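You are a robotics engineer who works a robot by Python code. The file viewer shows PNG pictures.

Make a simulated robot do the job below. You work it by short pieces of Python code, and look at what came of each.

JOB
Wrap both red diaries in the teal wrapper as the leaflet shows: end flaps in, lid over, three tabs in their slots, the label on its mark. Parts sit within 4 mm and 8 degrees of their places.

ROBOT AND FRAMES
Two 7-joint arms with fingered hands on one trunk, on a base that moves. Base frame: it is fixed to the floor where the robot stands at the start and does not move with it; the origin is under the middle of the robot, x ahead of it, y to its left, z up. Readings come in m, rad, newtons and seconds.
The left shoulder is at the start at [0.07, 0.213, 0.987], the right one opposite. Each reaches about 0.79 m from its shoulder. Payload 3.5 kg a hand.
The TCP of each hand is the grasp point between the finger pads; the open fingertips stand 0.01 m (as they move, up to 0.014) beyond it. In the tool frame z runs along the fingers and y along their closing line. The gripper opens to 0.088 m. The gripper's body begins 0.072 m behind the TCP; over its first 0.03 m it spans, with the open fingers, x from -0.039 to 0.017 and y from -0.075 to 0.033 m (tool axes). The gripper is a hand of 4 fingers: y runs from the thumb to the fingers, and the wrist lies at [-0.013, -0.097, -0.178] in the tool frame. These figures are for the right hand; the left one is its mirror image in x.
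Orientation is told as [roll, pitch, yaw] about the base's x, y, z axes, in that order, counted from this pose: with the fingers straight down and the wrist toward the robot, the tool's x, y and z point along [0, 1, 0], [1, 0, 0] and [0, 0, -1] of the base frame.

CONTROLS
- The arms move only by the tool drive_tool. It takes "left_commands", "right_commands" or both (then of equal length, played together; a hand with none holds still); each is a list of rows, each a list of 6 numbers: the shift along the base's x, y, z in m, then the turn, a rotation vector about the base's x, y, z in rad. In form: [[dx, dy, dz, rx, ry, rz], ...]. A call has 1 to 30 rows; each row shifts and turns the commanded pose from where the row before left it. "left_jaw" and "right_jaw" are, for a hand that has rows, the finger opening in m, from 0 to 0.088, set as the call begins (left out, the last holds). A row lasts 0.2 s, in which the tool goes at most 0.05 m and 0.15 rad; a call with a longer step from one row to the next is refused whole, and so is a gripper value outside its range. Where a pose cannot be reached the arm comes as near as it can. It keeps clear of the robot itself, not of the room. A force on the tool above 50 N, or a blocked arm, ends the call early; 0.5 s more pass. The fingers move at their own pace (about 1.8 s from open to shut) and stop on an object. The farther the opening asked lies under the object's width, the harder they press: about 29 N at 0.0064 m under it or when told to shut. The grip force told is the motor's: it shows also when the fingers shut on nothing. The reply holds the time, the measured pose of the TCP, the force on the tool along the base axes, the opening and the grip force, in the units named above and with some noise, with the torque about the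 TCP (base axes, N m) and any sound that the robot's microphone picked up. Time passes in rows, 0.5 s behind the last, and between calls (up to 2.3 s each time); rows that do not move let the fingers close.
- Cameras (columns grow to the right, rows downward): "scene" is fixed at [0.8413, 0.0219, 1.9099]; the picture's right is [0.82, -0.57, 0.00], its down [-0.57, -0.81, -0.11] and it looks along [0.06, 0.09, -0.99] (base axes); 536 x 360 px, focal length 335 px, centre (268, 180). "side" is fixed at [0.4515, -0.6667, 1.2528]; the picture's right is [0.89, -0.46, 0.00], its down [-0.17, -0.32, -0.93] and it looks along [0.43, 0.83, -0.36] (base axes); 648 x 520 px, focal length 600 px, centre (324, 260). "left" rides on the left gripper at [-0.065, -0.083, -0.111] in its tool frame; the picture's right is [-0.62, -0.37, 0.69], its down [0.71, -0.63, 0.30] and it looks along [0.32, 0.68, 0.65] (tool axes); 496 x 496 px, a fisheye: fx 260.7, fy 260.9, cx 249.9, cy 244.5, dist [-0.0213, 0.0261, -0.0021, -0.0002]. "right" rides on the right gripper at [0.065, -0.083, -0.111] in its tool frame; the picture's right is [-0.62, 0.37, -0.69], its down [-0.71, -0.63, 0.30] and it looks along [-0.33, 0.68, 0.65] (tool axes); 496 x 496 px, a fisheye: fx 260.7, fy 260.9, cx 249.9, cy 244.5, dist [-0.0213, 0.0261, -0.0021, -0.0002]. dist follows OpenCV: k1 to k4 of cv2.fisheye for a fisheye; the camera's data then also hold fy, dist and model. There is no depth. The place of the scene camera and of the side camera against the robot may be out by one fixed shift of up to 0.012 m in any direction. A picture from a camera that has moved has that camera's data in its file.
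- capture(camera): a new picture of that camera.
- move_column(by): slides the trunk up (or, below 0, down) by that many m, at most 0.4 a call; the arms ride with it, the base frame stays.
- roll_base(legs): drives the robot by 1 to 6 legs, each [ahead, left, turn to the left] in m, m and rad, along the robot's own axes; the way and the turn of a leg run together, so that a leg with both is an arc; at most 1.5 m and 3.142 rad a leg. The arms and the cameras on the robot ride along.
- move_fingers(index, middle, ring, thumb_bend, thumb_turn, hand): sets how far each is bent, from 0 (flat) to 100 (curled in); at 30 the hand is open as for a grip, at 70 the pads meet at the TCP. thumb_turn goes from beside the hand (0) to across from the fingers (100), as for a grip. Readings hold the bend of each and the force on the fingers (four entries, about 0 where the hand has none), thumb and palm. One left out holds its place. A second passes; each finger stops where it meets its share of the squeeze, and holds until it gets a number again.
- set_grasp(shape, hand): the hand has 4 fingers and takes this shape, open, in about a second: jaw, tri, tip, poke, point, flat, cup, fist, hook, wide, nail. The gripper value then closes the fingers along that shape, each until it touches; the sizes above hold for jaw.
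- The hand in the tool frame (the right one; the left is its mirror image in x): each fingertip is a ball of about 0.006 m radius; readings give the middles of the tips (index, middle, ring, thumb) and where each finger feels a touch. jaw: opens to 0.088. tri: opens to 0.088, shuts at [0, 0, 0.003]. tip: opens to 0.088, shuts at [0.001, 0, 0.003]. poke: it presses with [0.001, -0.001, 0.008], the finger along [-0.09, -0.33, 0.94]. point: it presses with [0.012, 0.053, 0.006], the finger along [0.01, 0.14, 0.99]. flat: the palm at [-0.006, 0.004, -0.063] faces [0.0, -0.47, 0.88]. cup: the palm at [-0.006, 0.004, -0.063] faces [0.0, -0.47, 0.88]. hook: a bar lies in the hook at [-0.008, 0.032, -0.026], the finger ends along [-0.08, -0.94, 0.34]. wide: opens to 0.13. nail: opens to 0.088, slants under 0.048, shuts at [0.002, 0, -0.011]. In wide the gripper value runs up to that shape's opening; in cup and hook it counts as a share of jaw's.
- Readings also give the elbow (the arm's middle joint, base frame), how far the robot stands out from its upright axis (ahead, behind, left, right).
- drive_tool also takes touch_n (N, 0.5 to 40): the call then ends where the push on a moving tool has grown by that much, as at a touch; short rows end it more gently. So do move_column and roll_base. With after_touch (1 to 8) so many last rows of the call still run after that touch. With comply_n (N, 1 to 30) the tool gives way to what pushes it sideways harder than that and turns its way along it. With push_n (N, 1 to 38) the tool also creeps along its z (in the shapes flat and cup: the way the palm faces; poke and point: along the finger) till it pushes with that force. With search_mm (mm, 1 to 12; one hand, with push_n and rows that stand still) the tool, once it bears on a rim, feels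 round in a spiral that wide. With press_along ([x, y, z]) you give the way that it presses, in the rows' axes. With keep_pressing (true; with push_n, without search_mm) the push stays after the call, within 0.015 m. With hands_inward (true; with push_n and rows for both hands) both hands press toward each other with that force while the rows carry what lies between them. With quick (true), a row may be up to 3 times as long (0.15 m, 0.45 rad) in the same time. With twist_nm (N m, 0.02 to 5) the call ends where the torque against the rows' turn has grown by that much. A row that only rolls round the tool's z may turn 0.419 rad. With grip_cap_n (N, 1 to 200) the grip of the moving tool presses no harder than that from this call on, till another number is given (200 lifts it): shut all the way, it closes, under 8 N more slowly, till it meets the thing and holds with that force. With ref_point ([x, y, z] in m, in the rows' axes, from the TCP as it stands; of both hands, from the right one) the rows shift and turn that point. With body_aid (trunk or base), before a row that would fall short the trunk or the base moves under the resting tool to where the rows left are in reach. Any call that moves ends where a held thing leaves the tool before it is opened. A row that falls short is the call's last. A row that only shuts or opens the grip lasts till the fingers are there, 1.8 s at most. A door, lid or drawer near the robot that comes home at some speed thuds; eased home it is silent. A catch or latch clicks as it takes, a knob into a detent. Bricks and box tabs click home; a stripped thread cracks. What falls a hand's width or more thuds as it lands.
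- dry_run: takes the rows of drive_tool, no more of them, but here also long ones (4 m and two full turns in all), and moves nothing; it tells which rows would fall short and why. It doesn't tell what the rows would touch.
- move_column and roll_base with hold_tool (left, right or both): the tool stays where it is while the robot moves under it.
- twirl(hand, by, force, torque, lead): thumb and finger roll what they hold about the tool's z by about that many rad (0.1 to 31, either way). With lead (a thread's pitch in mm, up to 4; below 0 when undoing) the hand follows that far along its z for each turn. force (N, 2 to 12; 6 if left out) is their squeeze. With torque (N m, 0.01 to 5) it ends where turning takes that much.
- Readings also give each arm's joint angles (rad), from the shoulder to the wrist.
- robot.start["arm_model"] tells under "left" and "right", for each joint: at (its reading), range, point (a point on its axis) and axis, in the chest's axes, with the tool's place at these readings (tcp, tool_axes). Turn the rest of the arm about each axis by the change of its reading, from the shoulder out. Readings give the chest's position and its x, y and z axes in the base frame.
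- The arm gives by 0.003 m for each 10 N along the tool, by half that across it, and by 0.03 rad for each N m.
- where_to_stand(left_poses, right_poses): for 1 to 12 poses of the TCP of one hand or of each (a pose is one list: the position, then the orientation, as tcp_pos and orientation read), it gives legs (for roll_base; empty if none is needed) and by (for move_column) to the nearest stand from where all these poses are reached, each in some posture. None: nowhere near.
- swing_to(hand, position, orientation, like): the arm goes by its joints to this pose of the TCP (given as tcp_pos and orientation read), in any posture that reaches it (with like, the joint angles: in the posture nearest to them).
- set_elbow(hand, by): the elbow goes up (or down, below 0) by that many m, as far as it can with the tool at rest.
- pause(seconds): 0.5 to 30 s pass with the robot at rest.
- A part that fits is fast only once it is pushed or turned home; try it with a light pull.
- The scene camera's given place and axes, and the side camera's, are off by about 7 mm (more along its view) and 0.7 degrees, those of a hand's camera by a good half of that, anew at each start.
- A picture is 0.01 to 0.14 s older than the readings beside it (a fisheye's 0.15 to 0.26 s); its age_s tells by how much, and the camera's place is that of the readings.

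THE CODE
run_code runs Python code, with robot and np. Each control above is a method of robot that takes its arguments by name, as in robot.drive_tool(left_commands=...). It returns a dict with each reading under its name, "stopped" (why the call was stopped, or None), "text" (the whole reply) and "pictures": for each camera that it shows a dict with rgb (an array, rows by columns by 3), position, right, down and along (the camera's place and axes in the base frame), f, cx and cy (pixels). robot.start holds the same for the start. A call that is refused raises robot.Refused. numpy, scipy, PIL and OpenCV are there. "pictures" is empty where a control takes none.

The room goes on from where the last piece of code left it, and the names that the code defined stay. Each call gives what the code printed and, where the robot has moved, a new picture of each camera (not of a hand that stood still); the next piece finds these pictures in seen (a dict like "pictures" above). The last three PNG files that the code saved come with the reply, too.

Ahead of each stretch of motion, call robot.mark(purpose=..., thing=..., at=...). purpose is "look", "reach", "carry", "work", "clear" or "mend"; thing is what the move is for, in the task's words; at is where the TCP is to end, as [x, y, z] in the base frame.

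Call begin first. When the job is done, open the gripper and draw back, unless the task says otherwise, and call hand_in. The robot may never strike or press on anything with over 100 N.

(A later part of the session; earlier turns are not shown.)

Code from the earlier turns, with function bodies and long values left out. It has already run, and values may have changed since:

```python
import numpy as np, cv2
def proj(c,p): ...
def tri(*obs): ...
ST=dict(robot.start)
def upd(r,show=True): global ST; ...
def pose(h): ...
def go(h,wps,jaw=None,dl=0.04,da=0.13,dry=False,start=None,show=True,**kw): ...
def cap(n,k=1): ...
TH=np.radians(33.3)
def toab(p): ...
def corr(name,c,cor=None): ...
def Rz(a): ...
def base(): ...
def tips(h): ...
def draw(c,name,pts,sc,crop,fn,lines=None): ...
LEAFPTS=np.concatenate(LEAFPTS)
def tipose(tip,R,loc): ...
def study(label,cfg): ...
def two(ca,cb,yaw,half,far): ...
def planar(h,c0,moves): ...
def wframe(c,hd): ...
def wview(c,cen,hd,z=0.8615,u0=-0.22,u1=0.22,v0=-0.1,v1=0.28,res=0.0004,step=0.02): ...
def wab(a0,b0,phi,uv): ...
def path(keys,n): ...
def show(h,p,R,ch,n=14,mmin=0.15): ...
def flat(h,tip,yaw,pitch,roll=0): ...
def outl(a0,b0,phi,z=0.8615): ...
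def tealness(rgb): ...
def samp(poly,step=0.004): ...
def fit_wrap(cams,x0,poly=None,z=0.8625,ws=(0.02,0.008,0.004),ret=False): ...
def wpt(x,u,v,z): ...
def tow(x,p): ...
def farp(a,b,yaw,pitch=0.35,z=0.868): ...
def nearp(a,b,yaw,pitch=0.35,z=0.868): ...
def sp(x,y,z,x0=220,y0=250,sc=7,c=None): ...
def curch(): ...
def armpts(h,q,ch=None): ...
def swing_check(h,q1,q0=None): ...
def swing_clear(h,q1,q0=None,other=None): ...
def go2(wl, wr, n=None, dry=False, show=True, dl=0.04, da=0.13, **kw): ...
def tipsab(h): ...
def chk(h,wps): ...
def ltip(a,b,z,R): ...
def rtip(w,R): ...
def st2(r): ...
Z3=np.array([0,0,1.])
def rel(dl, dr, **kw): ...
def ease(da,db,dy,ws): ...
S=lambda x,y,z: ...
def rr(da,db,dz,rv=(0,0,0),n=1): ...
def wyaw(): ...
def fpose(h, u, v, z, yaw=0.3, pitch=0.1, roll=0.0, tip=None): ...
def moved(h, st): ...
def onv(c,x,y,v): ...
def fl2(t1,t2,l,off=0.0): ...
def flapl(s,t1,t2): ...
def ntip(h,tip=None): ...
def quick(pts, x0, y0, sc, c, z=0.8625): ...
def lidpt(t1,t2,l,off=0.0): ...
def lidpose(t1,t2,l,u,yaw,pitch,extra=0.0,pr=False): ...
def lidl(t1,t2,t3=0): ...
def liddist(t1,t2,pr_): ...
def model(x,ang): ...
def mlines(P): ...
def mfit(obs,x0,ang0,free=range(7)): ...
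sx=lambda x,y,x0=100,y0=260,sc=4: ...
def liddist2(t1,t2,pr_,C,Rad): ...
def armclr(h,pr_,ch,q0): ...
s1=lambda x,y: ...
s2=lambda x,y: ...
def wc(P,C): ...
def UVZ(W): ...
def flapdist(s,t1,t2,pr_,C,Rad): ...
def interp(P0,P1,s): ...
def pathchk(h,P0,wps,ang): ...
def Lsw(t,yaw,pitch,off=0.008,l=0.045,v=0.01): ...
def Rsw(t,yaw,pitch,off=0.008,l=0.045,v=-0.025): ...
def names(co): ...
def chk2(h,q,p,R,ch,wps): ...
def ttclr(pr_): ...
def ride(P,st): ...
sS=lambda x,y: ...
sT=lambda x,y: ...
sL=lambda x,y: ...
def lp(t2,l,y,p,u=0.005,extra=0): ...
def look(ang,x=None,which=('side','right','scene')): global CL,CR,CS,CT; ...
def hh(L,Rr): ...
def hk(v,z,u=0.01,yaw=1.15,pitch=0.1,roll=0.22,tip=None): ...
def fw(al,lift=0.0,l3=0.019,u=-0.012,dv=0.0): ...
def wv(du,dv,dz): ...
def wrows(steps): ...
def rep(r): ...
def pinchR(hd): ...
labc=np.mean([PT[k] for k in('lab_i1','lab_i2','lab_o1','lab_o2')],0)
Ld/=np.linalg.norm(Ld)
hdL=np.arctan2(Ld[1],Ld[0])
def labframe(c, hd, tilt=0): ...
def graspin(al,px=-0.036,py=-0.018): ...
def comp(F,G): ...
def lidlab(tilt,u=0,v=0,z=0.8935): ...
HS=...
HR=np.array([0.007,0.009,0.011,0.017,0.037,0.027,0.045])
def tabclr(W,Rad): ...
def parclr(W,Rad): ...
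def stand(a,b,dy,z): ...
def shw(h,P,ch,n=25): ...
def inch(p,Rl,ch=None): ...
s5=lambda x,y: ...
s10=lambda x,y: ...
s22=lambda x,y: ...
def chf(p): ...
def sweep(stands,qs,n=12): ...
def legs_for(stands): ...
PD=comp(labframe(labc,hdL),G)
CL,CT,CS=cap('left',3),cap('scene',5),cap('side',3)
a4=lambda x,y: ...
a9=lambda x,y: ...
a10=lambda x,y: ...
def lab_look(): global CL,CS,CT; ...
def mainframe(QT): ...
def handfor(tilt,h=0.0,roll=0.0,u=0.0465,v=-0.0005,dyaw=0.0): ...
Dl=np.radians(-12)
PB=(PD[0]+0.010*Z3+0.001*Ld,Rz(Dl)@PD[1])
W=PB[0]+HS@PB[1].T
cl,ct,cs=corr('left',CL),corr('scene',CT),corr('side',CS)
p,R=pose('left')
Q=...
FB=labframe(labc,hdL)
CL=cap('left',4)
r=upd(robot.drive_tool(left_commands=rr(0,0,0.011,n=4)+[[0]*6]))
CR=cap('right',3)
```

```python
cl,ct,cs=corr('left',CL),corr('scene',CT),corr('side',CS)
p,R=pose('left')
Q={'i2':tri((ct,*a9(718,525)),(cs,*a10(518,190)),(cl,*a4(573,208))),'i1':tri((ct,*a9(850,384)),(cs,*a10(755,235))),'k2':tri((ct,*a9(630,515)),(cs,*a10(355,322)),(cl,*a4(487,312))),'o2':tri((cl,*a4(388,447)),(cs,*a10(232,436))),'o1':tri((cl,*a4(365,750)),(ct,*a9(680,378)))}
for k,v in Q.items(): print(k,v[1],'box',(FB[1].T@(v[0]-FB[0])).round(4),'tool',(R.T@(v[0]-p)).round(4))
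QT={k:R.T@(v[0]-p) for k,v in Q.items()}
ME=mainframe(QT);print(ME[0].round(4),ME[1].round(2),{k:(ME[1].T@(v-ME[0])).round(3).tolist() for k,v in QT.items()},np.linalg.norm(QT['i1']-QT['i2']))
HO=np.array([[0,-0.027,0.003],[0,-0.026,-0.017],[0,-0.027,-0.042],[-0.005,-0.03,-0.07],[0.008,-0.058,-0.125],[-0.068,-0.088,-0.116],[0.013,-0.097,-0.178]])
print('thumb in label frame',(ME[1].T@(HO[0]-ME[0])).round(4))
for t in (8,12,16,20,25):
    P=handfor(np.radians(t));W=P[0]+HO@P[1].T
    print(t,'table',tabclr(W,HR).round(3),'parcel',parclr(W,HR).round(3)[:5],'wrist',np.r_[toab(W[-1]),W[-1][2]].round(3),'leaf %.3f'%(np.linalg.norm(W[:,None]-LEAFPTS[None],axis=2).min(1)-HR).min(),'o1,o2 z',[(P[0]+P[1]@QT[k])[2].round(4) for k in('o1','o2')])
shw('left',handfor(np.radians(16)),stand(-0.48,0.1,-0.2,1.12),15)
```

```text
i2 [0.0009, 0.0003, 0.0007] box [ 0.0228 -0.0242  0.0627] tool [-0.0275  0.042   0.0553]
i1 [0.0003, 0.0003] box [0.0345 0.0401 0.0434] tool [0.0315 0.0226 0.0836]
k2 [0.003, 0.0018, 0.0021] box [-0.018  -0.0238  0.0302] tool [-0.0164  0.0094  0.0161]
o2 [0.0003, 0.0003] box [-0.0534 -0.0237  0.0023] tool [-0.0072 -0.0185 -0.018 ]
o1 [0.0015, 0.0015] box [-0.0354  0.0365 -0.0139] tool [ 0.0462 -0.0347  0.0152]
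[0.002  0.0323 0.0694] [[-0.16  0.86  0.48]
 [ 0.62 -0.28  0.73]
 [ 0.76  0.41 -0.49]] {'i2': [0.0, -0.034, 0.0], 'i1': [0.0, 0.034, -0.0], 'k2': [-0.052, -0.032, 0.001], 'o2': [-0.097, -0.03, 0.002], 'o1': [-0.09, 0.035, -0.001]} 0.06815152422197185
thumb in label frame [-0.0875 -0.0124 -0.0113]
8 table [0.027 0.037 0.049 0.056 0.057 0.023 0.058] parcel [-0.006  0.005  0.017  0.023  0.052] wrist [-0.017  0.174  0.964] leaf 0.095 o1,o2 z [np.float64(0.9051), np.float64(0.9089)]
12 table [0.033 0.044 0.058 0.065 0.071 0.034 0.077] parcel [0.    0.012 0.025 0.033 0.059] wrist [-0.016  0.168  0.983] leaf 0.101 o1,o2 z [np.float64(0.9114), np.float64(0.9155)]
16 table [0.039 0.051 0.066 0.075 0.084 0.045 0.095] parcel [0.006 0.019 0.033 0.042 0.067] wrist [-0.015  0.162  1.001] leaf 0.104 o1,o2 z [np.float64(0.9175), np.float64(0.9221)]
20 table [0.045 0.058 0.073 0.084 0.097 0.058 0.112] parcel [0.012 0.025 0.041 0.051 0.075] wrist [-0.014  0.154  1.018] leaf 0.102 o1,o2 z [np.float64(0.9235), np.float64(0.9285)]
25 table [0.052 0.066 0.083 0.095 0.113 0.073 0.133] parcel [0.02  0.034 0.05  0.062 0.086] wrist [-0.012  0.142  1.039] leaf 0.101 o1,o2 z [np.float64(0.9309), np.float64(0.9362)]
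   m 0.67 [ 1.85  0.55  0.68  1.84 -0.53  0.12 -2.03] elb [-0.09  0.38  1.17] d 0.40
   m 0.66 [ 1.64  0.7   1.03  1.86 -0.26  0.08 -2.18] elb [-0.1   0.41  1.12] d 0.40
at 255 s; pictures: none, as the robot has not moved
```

```python
S2=(-0.47,0.10,-0.15)
PLd=handfor(np.radians(16));Rcar=Rz(base()[2]-(TH+S2[2]))@PLd[1]
p,R=pose('left');th=p+R@HO[0]
def atthumb(t,Rh): return t-Rh@HO[0],Rh
T1=atthumb(th+0.025*Z3,interp((p,R),(p,Rcar),0.1)[1]);T2=atthumb(th+0.075*Z3+0.01*Ld,interp((p,R),(p,Rcar),0.7)[1])
for T_ in (T1,T2):
    W=T_[0]+HO@T_[1].T;print(tabclr(W,HR).round(3),{k:np.r_[toab(T_[0]+T_[1]@v),(T_[0]+T_[1]@v)[2]].round(3).tolist() for k,v in QT.items()},'leaf %.3f'%(np.linalg.norm(W[:,None]-LEAFPTS[None],axis=2).min(1)-HR).min())
chk('left',[T1,T2]);go('left',[T1,T2],dry=True)
```

```text
[0.086 0.086 0.085 0.082 0.077 0.053 0.105] {'i2': [0.541, 0.337, 1.017], 'i1': [0.605, 0.318, 1.001], 'k2': [0.549, 0.379, 0.988], 'o2': [0.555, 0.416, 0.963], 'o1': [0.614, 0.392, 0.949]} leaf 0.091
[0.136 0.144 0.154 0.158 0.161 0.132 0.179] {'i2': [0.5, 0.326, 1.018], 'i1': [0.557, 0.289, 1.016], 'k2': [0.531, 0.368, 1.018], 'o2': [0.557, 0.405, 1.017], 'o1': [0.607, 0.364, 1.013]} leaf 0.140
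now clr 0.077
 err 0.0001 [ 0.79  0.62  1.88  1.37 -0.91 -0.2  -2.2 ] clr 0.093 elbow [0.562 0.852 0.943] wrist [0.558 0.583 0.897]
 err 0.0000 [ 1.33  0.85  1.67  1.44 -0.12 -0.37 -2.16] clr 0.137 elbow [0.62  0.859 1.07 ] wrist [0.631 0.566 1.045]
7 every row is in reach
left fingertips at the last pose, as now bent (base frame): [[0.875, 0.429, 1.042], [0.887, 0.431, 1.048], [0.888, 0.492, 1.054], [0.895, 0.462, 1.005]]
at 255 s; pictures: scene, side
```

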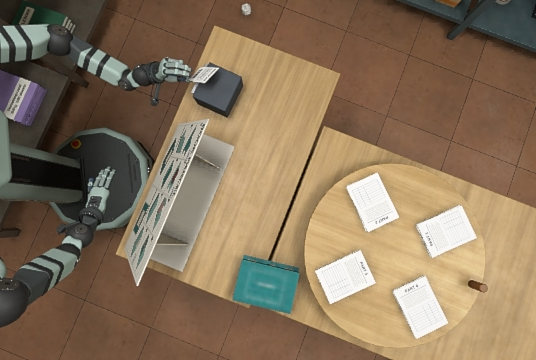

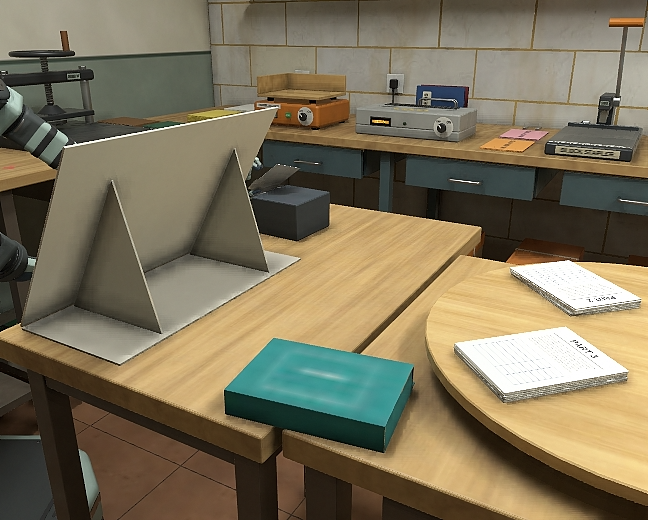

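```python
robot.mark(purpose='carry',thing='label to its mark on the lid',at=[float(x) for x in PLd[0]])
T1=(T1[0]+0.008*Ld,T1[1])
r=go('left',[(p+0.012*Z3,R,2),(T1[0],T1[1],3)])
print(ST['left_fingertips'],r.get('left_touch'))
def lab_look(crop=(125,25,250,120)):
    global CL,CT,CS
    CL,CT,CS=cap('left',3),cap('scene',5),cap('side',3);p,R=pose('left');L=[[p+R@QT[k] for k in('o1','i1','i2','o2','o1')]]
    draw(CL,'left',None,4,(160,190,420,420),'/tmp/a_left.png',L)
    draw(CT,'scene',None,9,crop,'/tmp/a_scene.png',L)
    draw(CS,'side',None,10,(225,130,335,210),'/tmp/a_side.png',L)
lab_look()
```

```text
t 256.0 stopped: None
  L [0.8923 0.4627 0.9799] [ 0.975 -1.469 -1.825] F [-0.4, -0.3, 0.4] w 0.0405 g 0.1 ff [0.0, 0.0, 0.0, 0.0, 0.7, 0.0]
  R [0.4476 0.3668 0.81  ] [ 0.005 -0.15   0.879] F [-1.0, -0.3, 0.7] w 0.0001 g 0.1 ff [0.0, 0.0, 0.0, 0.0, 0.0, 0.0]
   ["left joints allow a turn about the tool's z of: [2.793, -2.443]"]
[[-0.0069, 0.026, 0.0035], [0.0073, 0.0259, 0.003], [0.0209, -0.0056, -0.0463], [-0.0004, -0.0272, 0.0029]] [None, None, None, [0.0046, -0.0263, -0.0058]]
at 256 s; pictures: scene, left, side, a_left.png, a_scene.png, a_side.png
```

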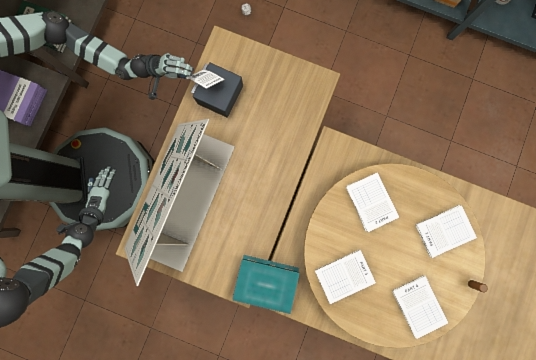

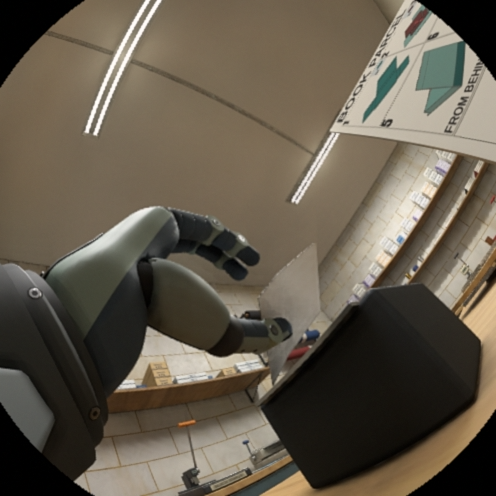

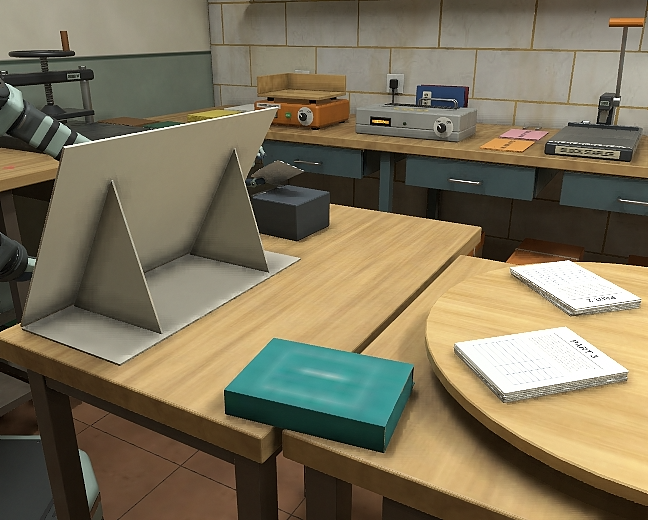

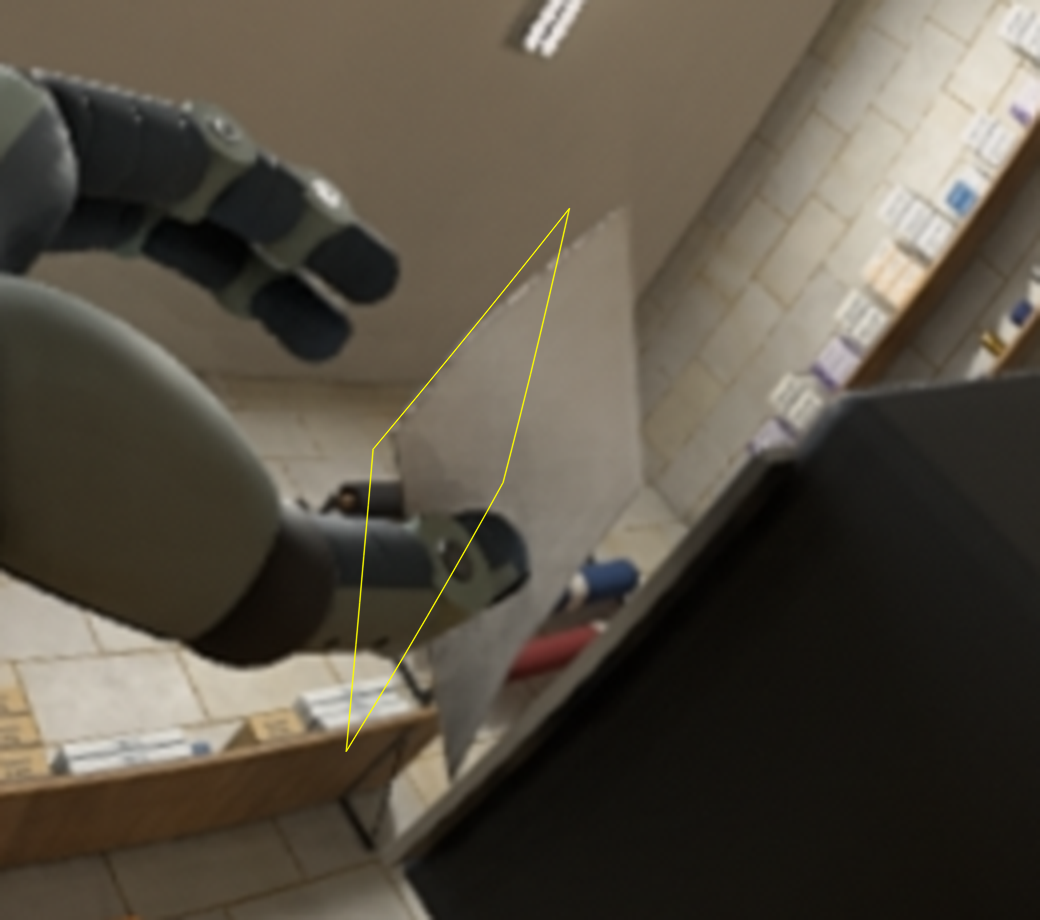

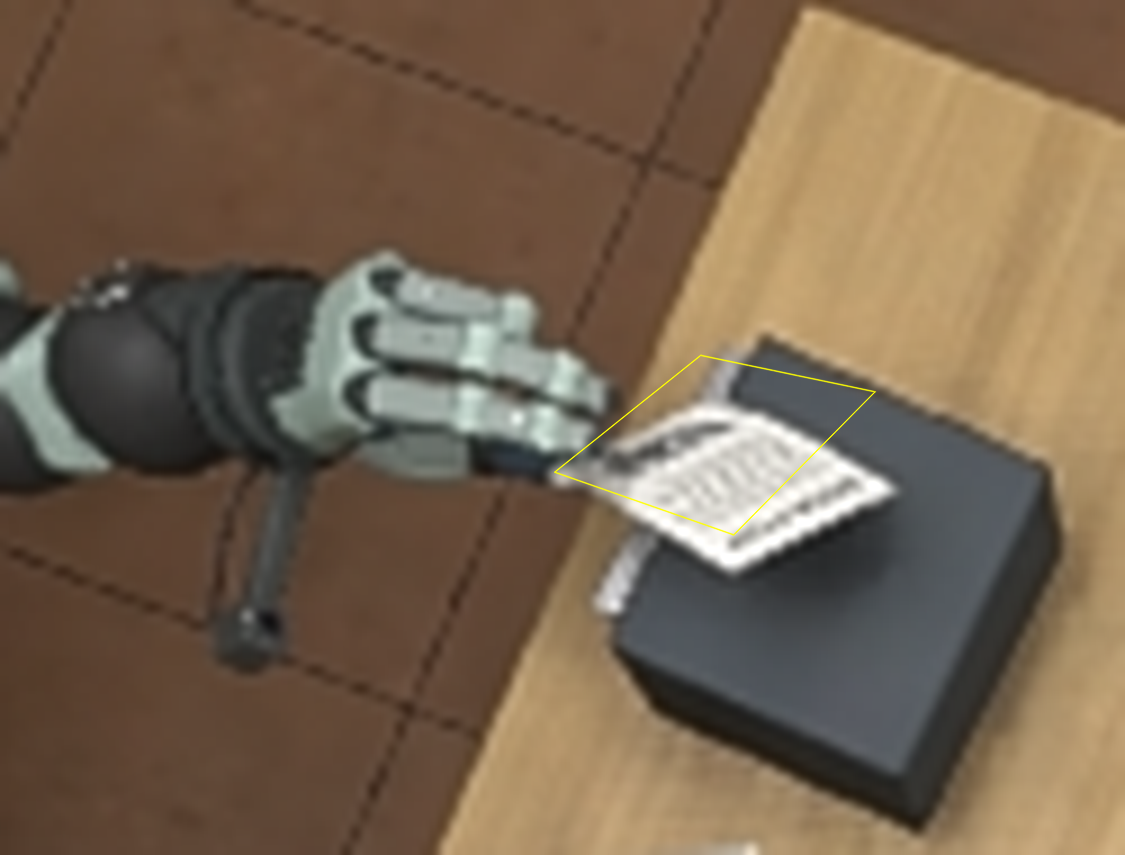

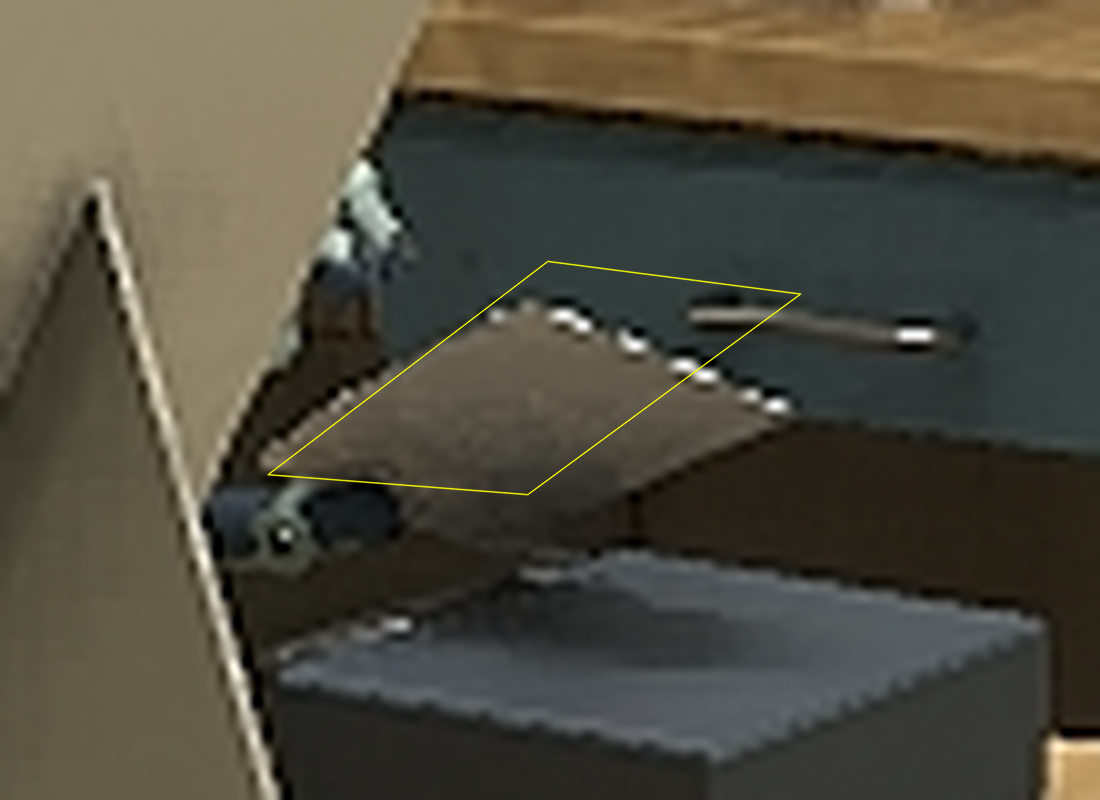

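```python
robot.mark(purpose='mend',thing='label: pinch it anew between thumb and index',at=[float(x) for x in PD[0]])
Rb=PB[1];pb=np.r_[PB[0][:2],0.984]-0.002*Ld
r=go('left',[(pb,Rb,2)])
r=upd(robot.set_grasp(shape='tip',hand='left'))
print(ST['left_fingertips'],r.get('left_touch'))
lab_look()
```

```text
t 257.4 stopped: None
  L [0.8845 0.4733 0.9861] [-2.543 -1.567  1.751] F [0.7, -1.1, 0.5] w 0.0406 g 0.0 ff [0.0, 0.0, 0.1, 0.0, 0.8, 0.0]
  R [0.4477 0.3667 0.81  ] [ 0.005 -0.15   0.879] F [0.0, 0.3, -0.6] w 0.0001 g 0.0 ff [0.0, 0.0, 0.1, 0.0, 0.0, 0.0]
   ["left joints allow a turn about the tool's z of: [2.793, -2.443]"]
t 258.4 stopped: None
  L [0.8849 0.473  0.9855] [-2.708 -1.567  1.917] F [0.2, -0.2, -0.7] w 0.0804 g 0.0 ff [0.0, 0.1, 0.0, 0.1, 0.7, 0.0]
  R [0.4476 0.3667 0.81  ] [ 0.005 -0.15   0.879] F [0.4, -0.5, 0.2] w 0.0001 g 0.1 ff [0.1, 0.0, 0.1, 0.1, 0.0, 0.0]
[[-0.0002, 0.0497, 0.002], [0.0071, -0.0034, -0.035], [0.0209, -0.0056, -0.0463], [-0.0005, -0.0498, 0.0013]] [None, None, None, [0.0042, -0.043, -0.0039]]
at 262 s; pictures: scene, left, side, a_left.png, a_scene.png, a_side.png
```

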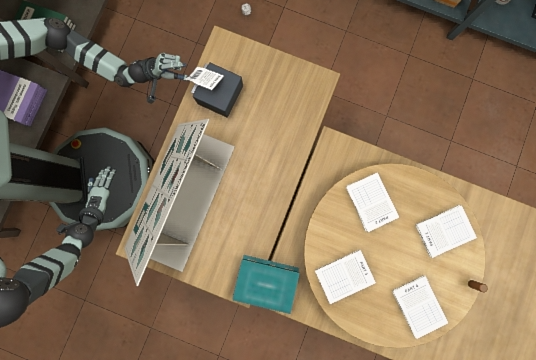

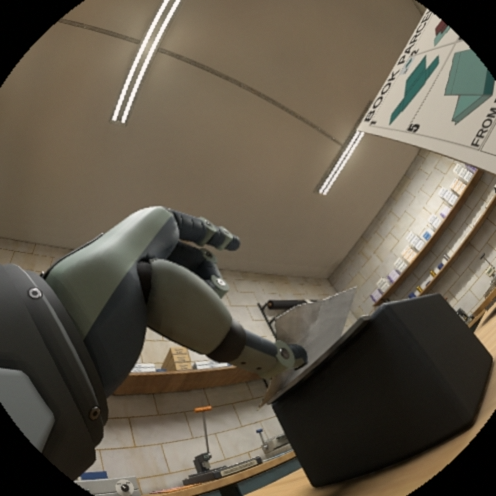

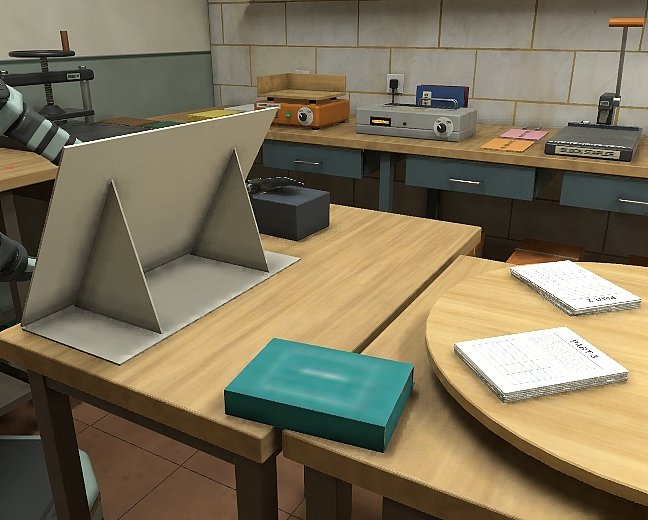

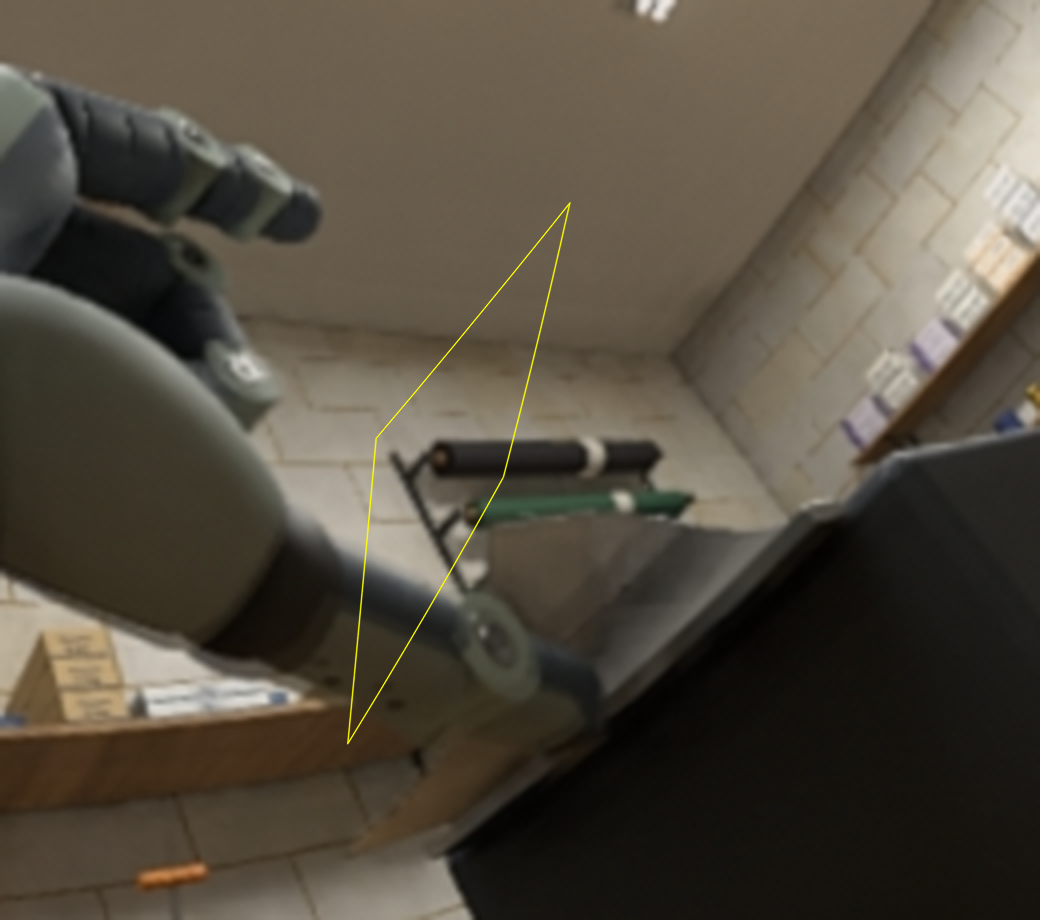

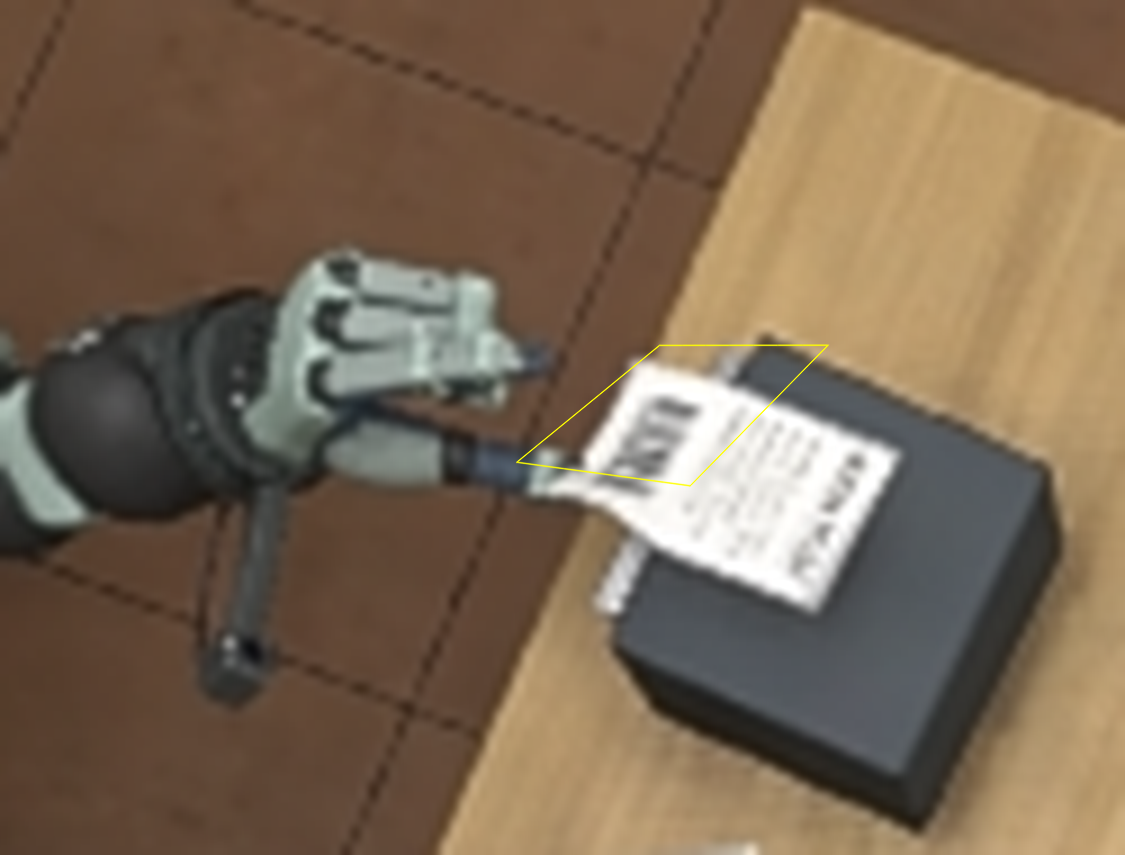

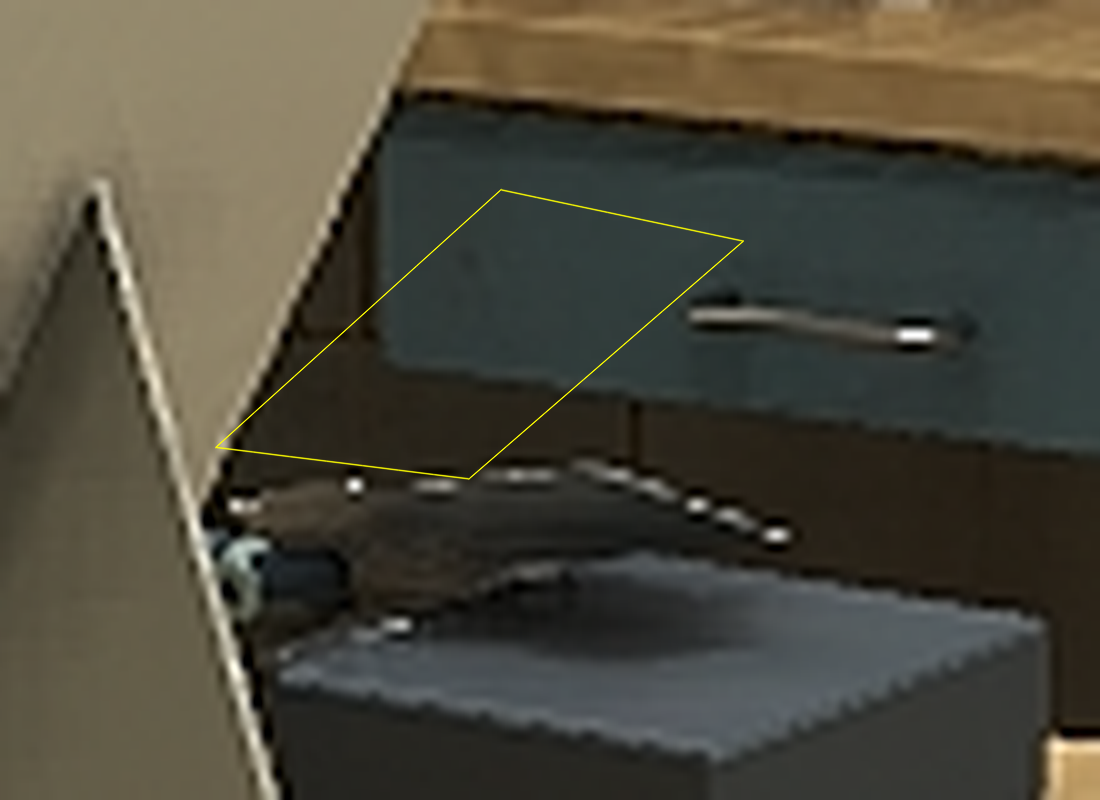

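```python
def lab_look(crop=(125,25,250,120),k=3):
    global CL,CT,CS
    CL,CT,CS=cap('left',k),cap('scene',k),cap('side',k)
    draw(CL,'left',None,4,(160,190,420,420),'/tmp/a_left.png')
    draw(CT,'scene',None,9,crop,'/tmp/a_scene.png')
    draw(CS,'side',None,10,(225,130,335,210),'/tmp/a_side.png')
lab_look(k=1)
```

```text
at 265 s; pictures: a_left.png, a_scene.png, a_side.png
```

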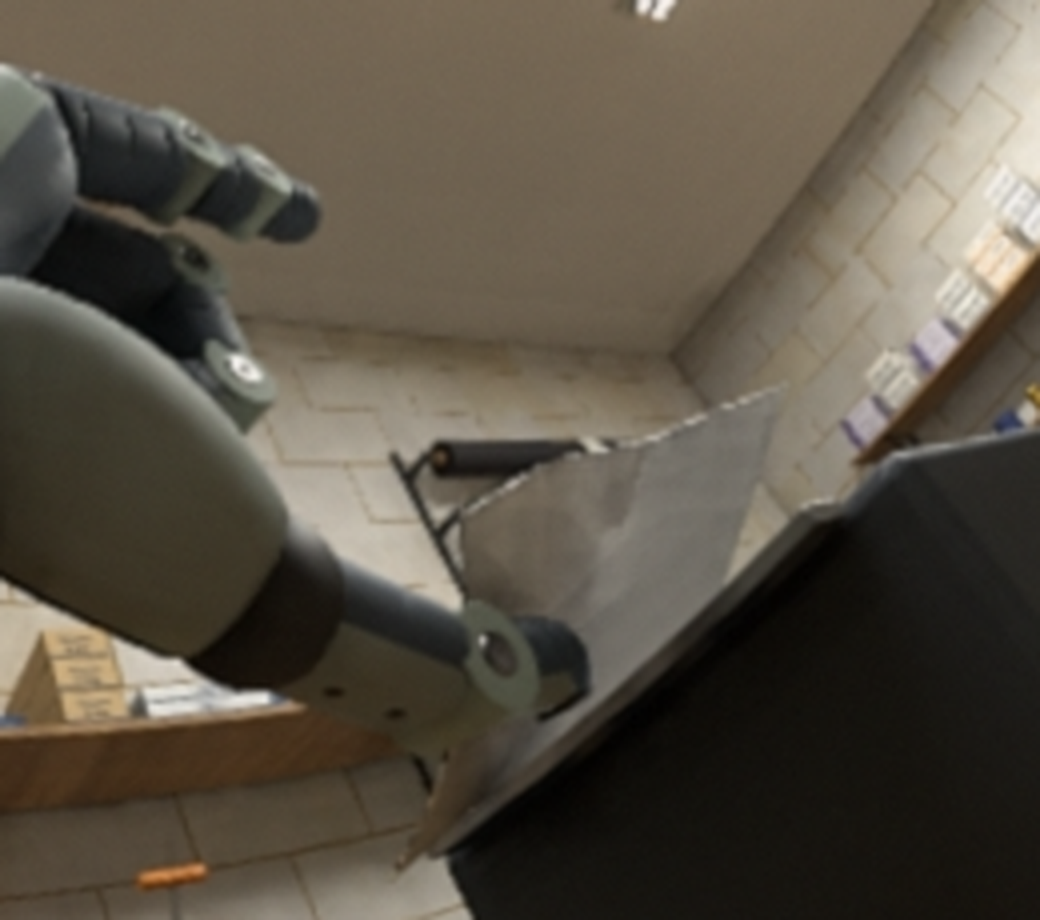

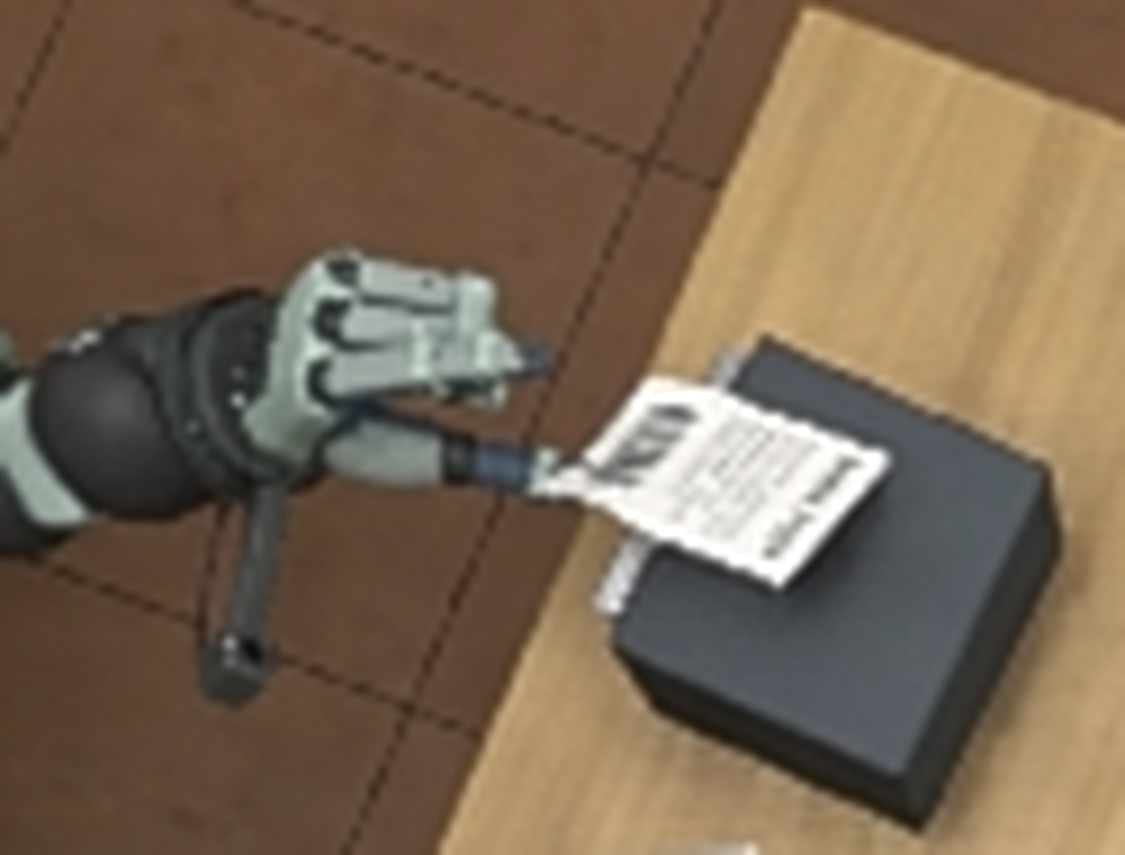

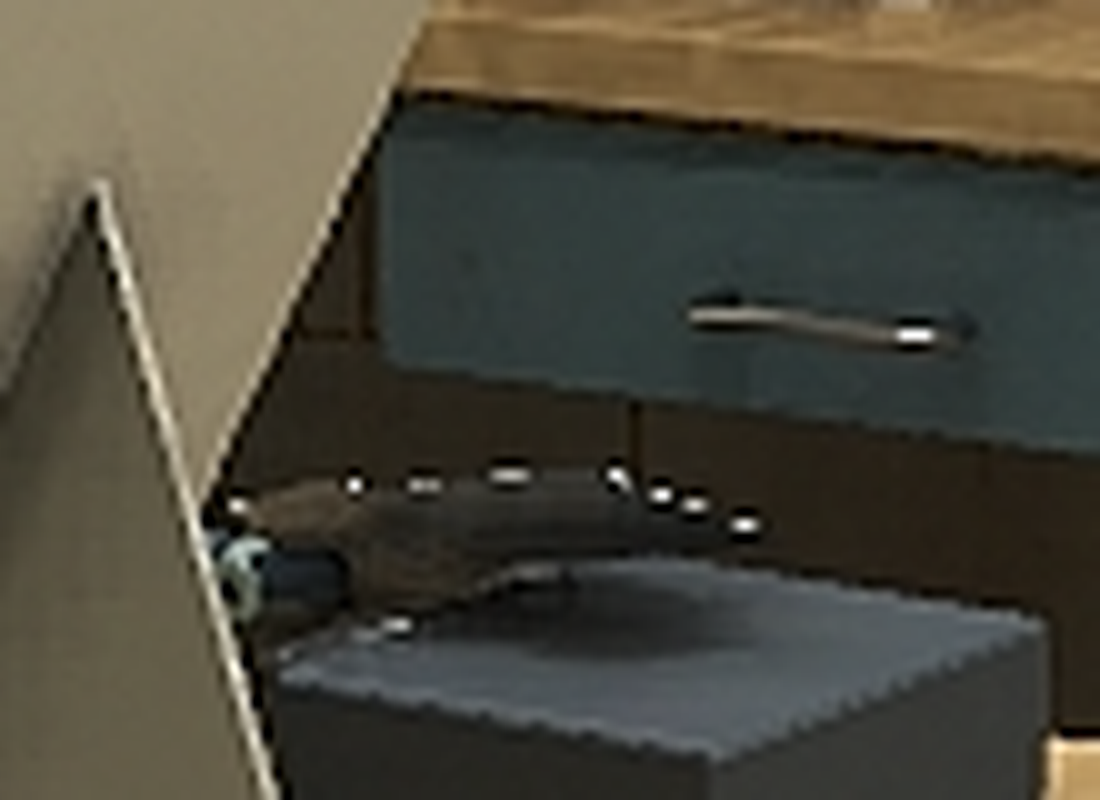

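```python
r=upd(robot.drive_tool(left_commands=rr(0,0,-0.024,n=12)+[[0]*6]*2,left_jaw=0.0,grip_cap_n=4))
print(ST['left_fingertips'],r.get('left_touch'))
lab_look(k=1)
```

```text
t 270.0 stopped: None
  L [0.8844 0.4719 0.9615] [-2.704 -1.568  1.912] F [-0.3, 0.1, 0.6] w 0.0293 g 0.0 ff [0.0, 0.1, 0.0, 0.0, 0.0, 0.0]
  R [0.4476 0.3667 0.81  ] [ 0.005 -0.15   0.879] F [-0.4, 0.3, -0.3] w 0.0001 g 0.0 ff [0.0, 0.1, 0.1, 0.1, 0.1, 0.1]
   ["left joints allow a turn about the tool's z of: [2.793, -2.443]"]
[[-0.002, -0.0017, 0.0021], [0.0069, -0.003, -0.0395], [0.0209, -0.0056, -0.0463], [-0.0001, -0.0402, 0.0036]] None
at 271 s; pictures: scene, left, side, a_left.png, a_scene.png, a_side.png
```

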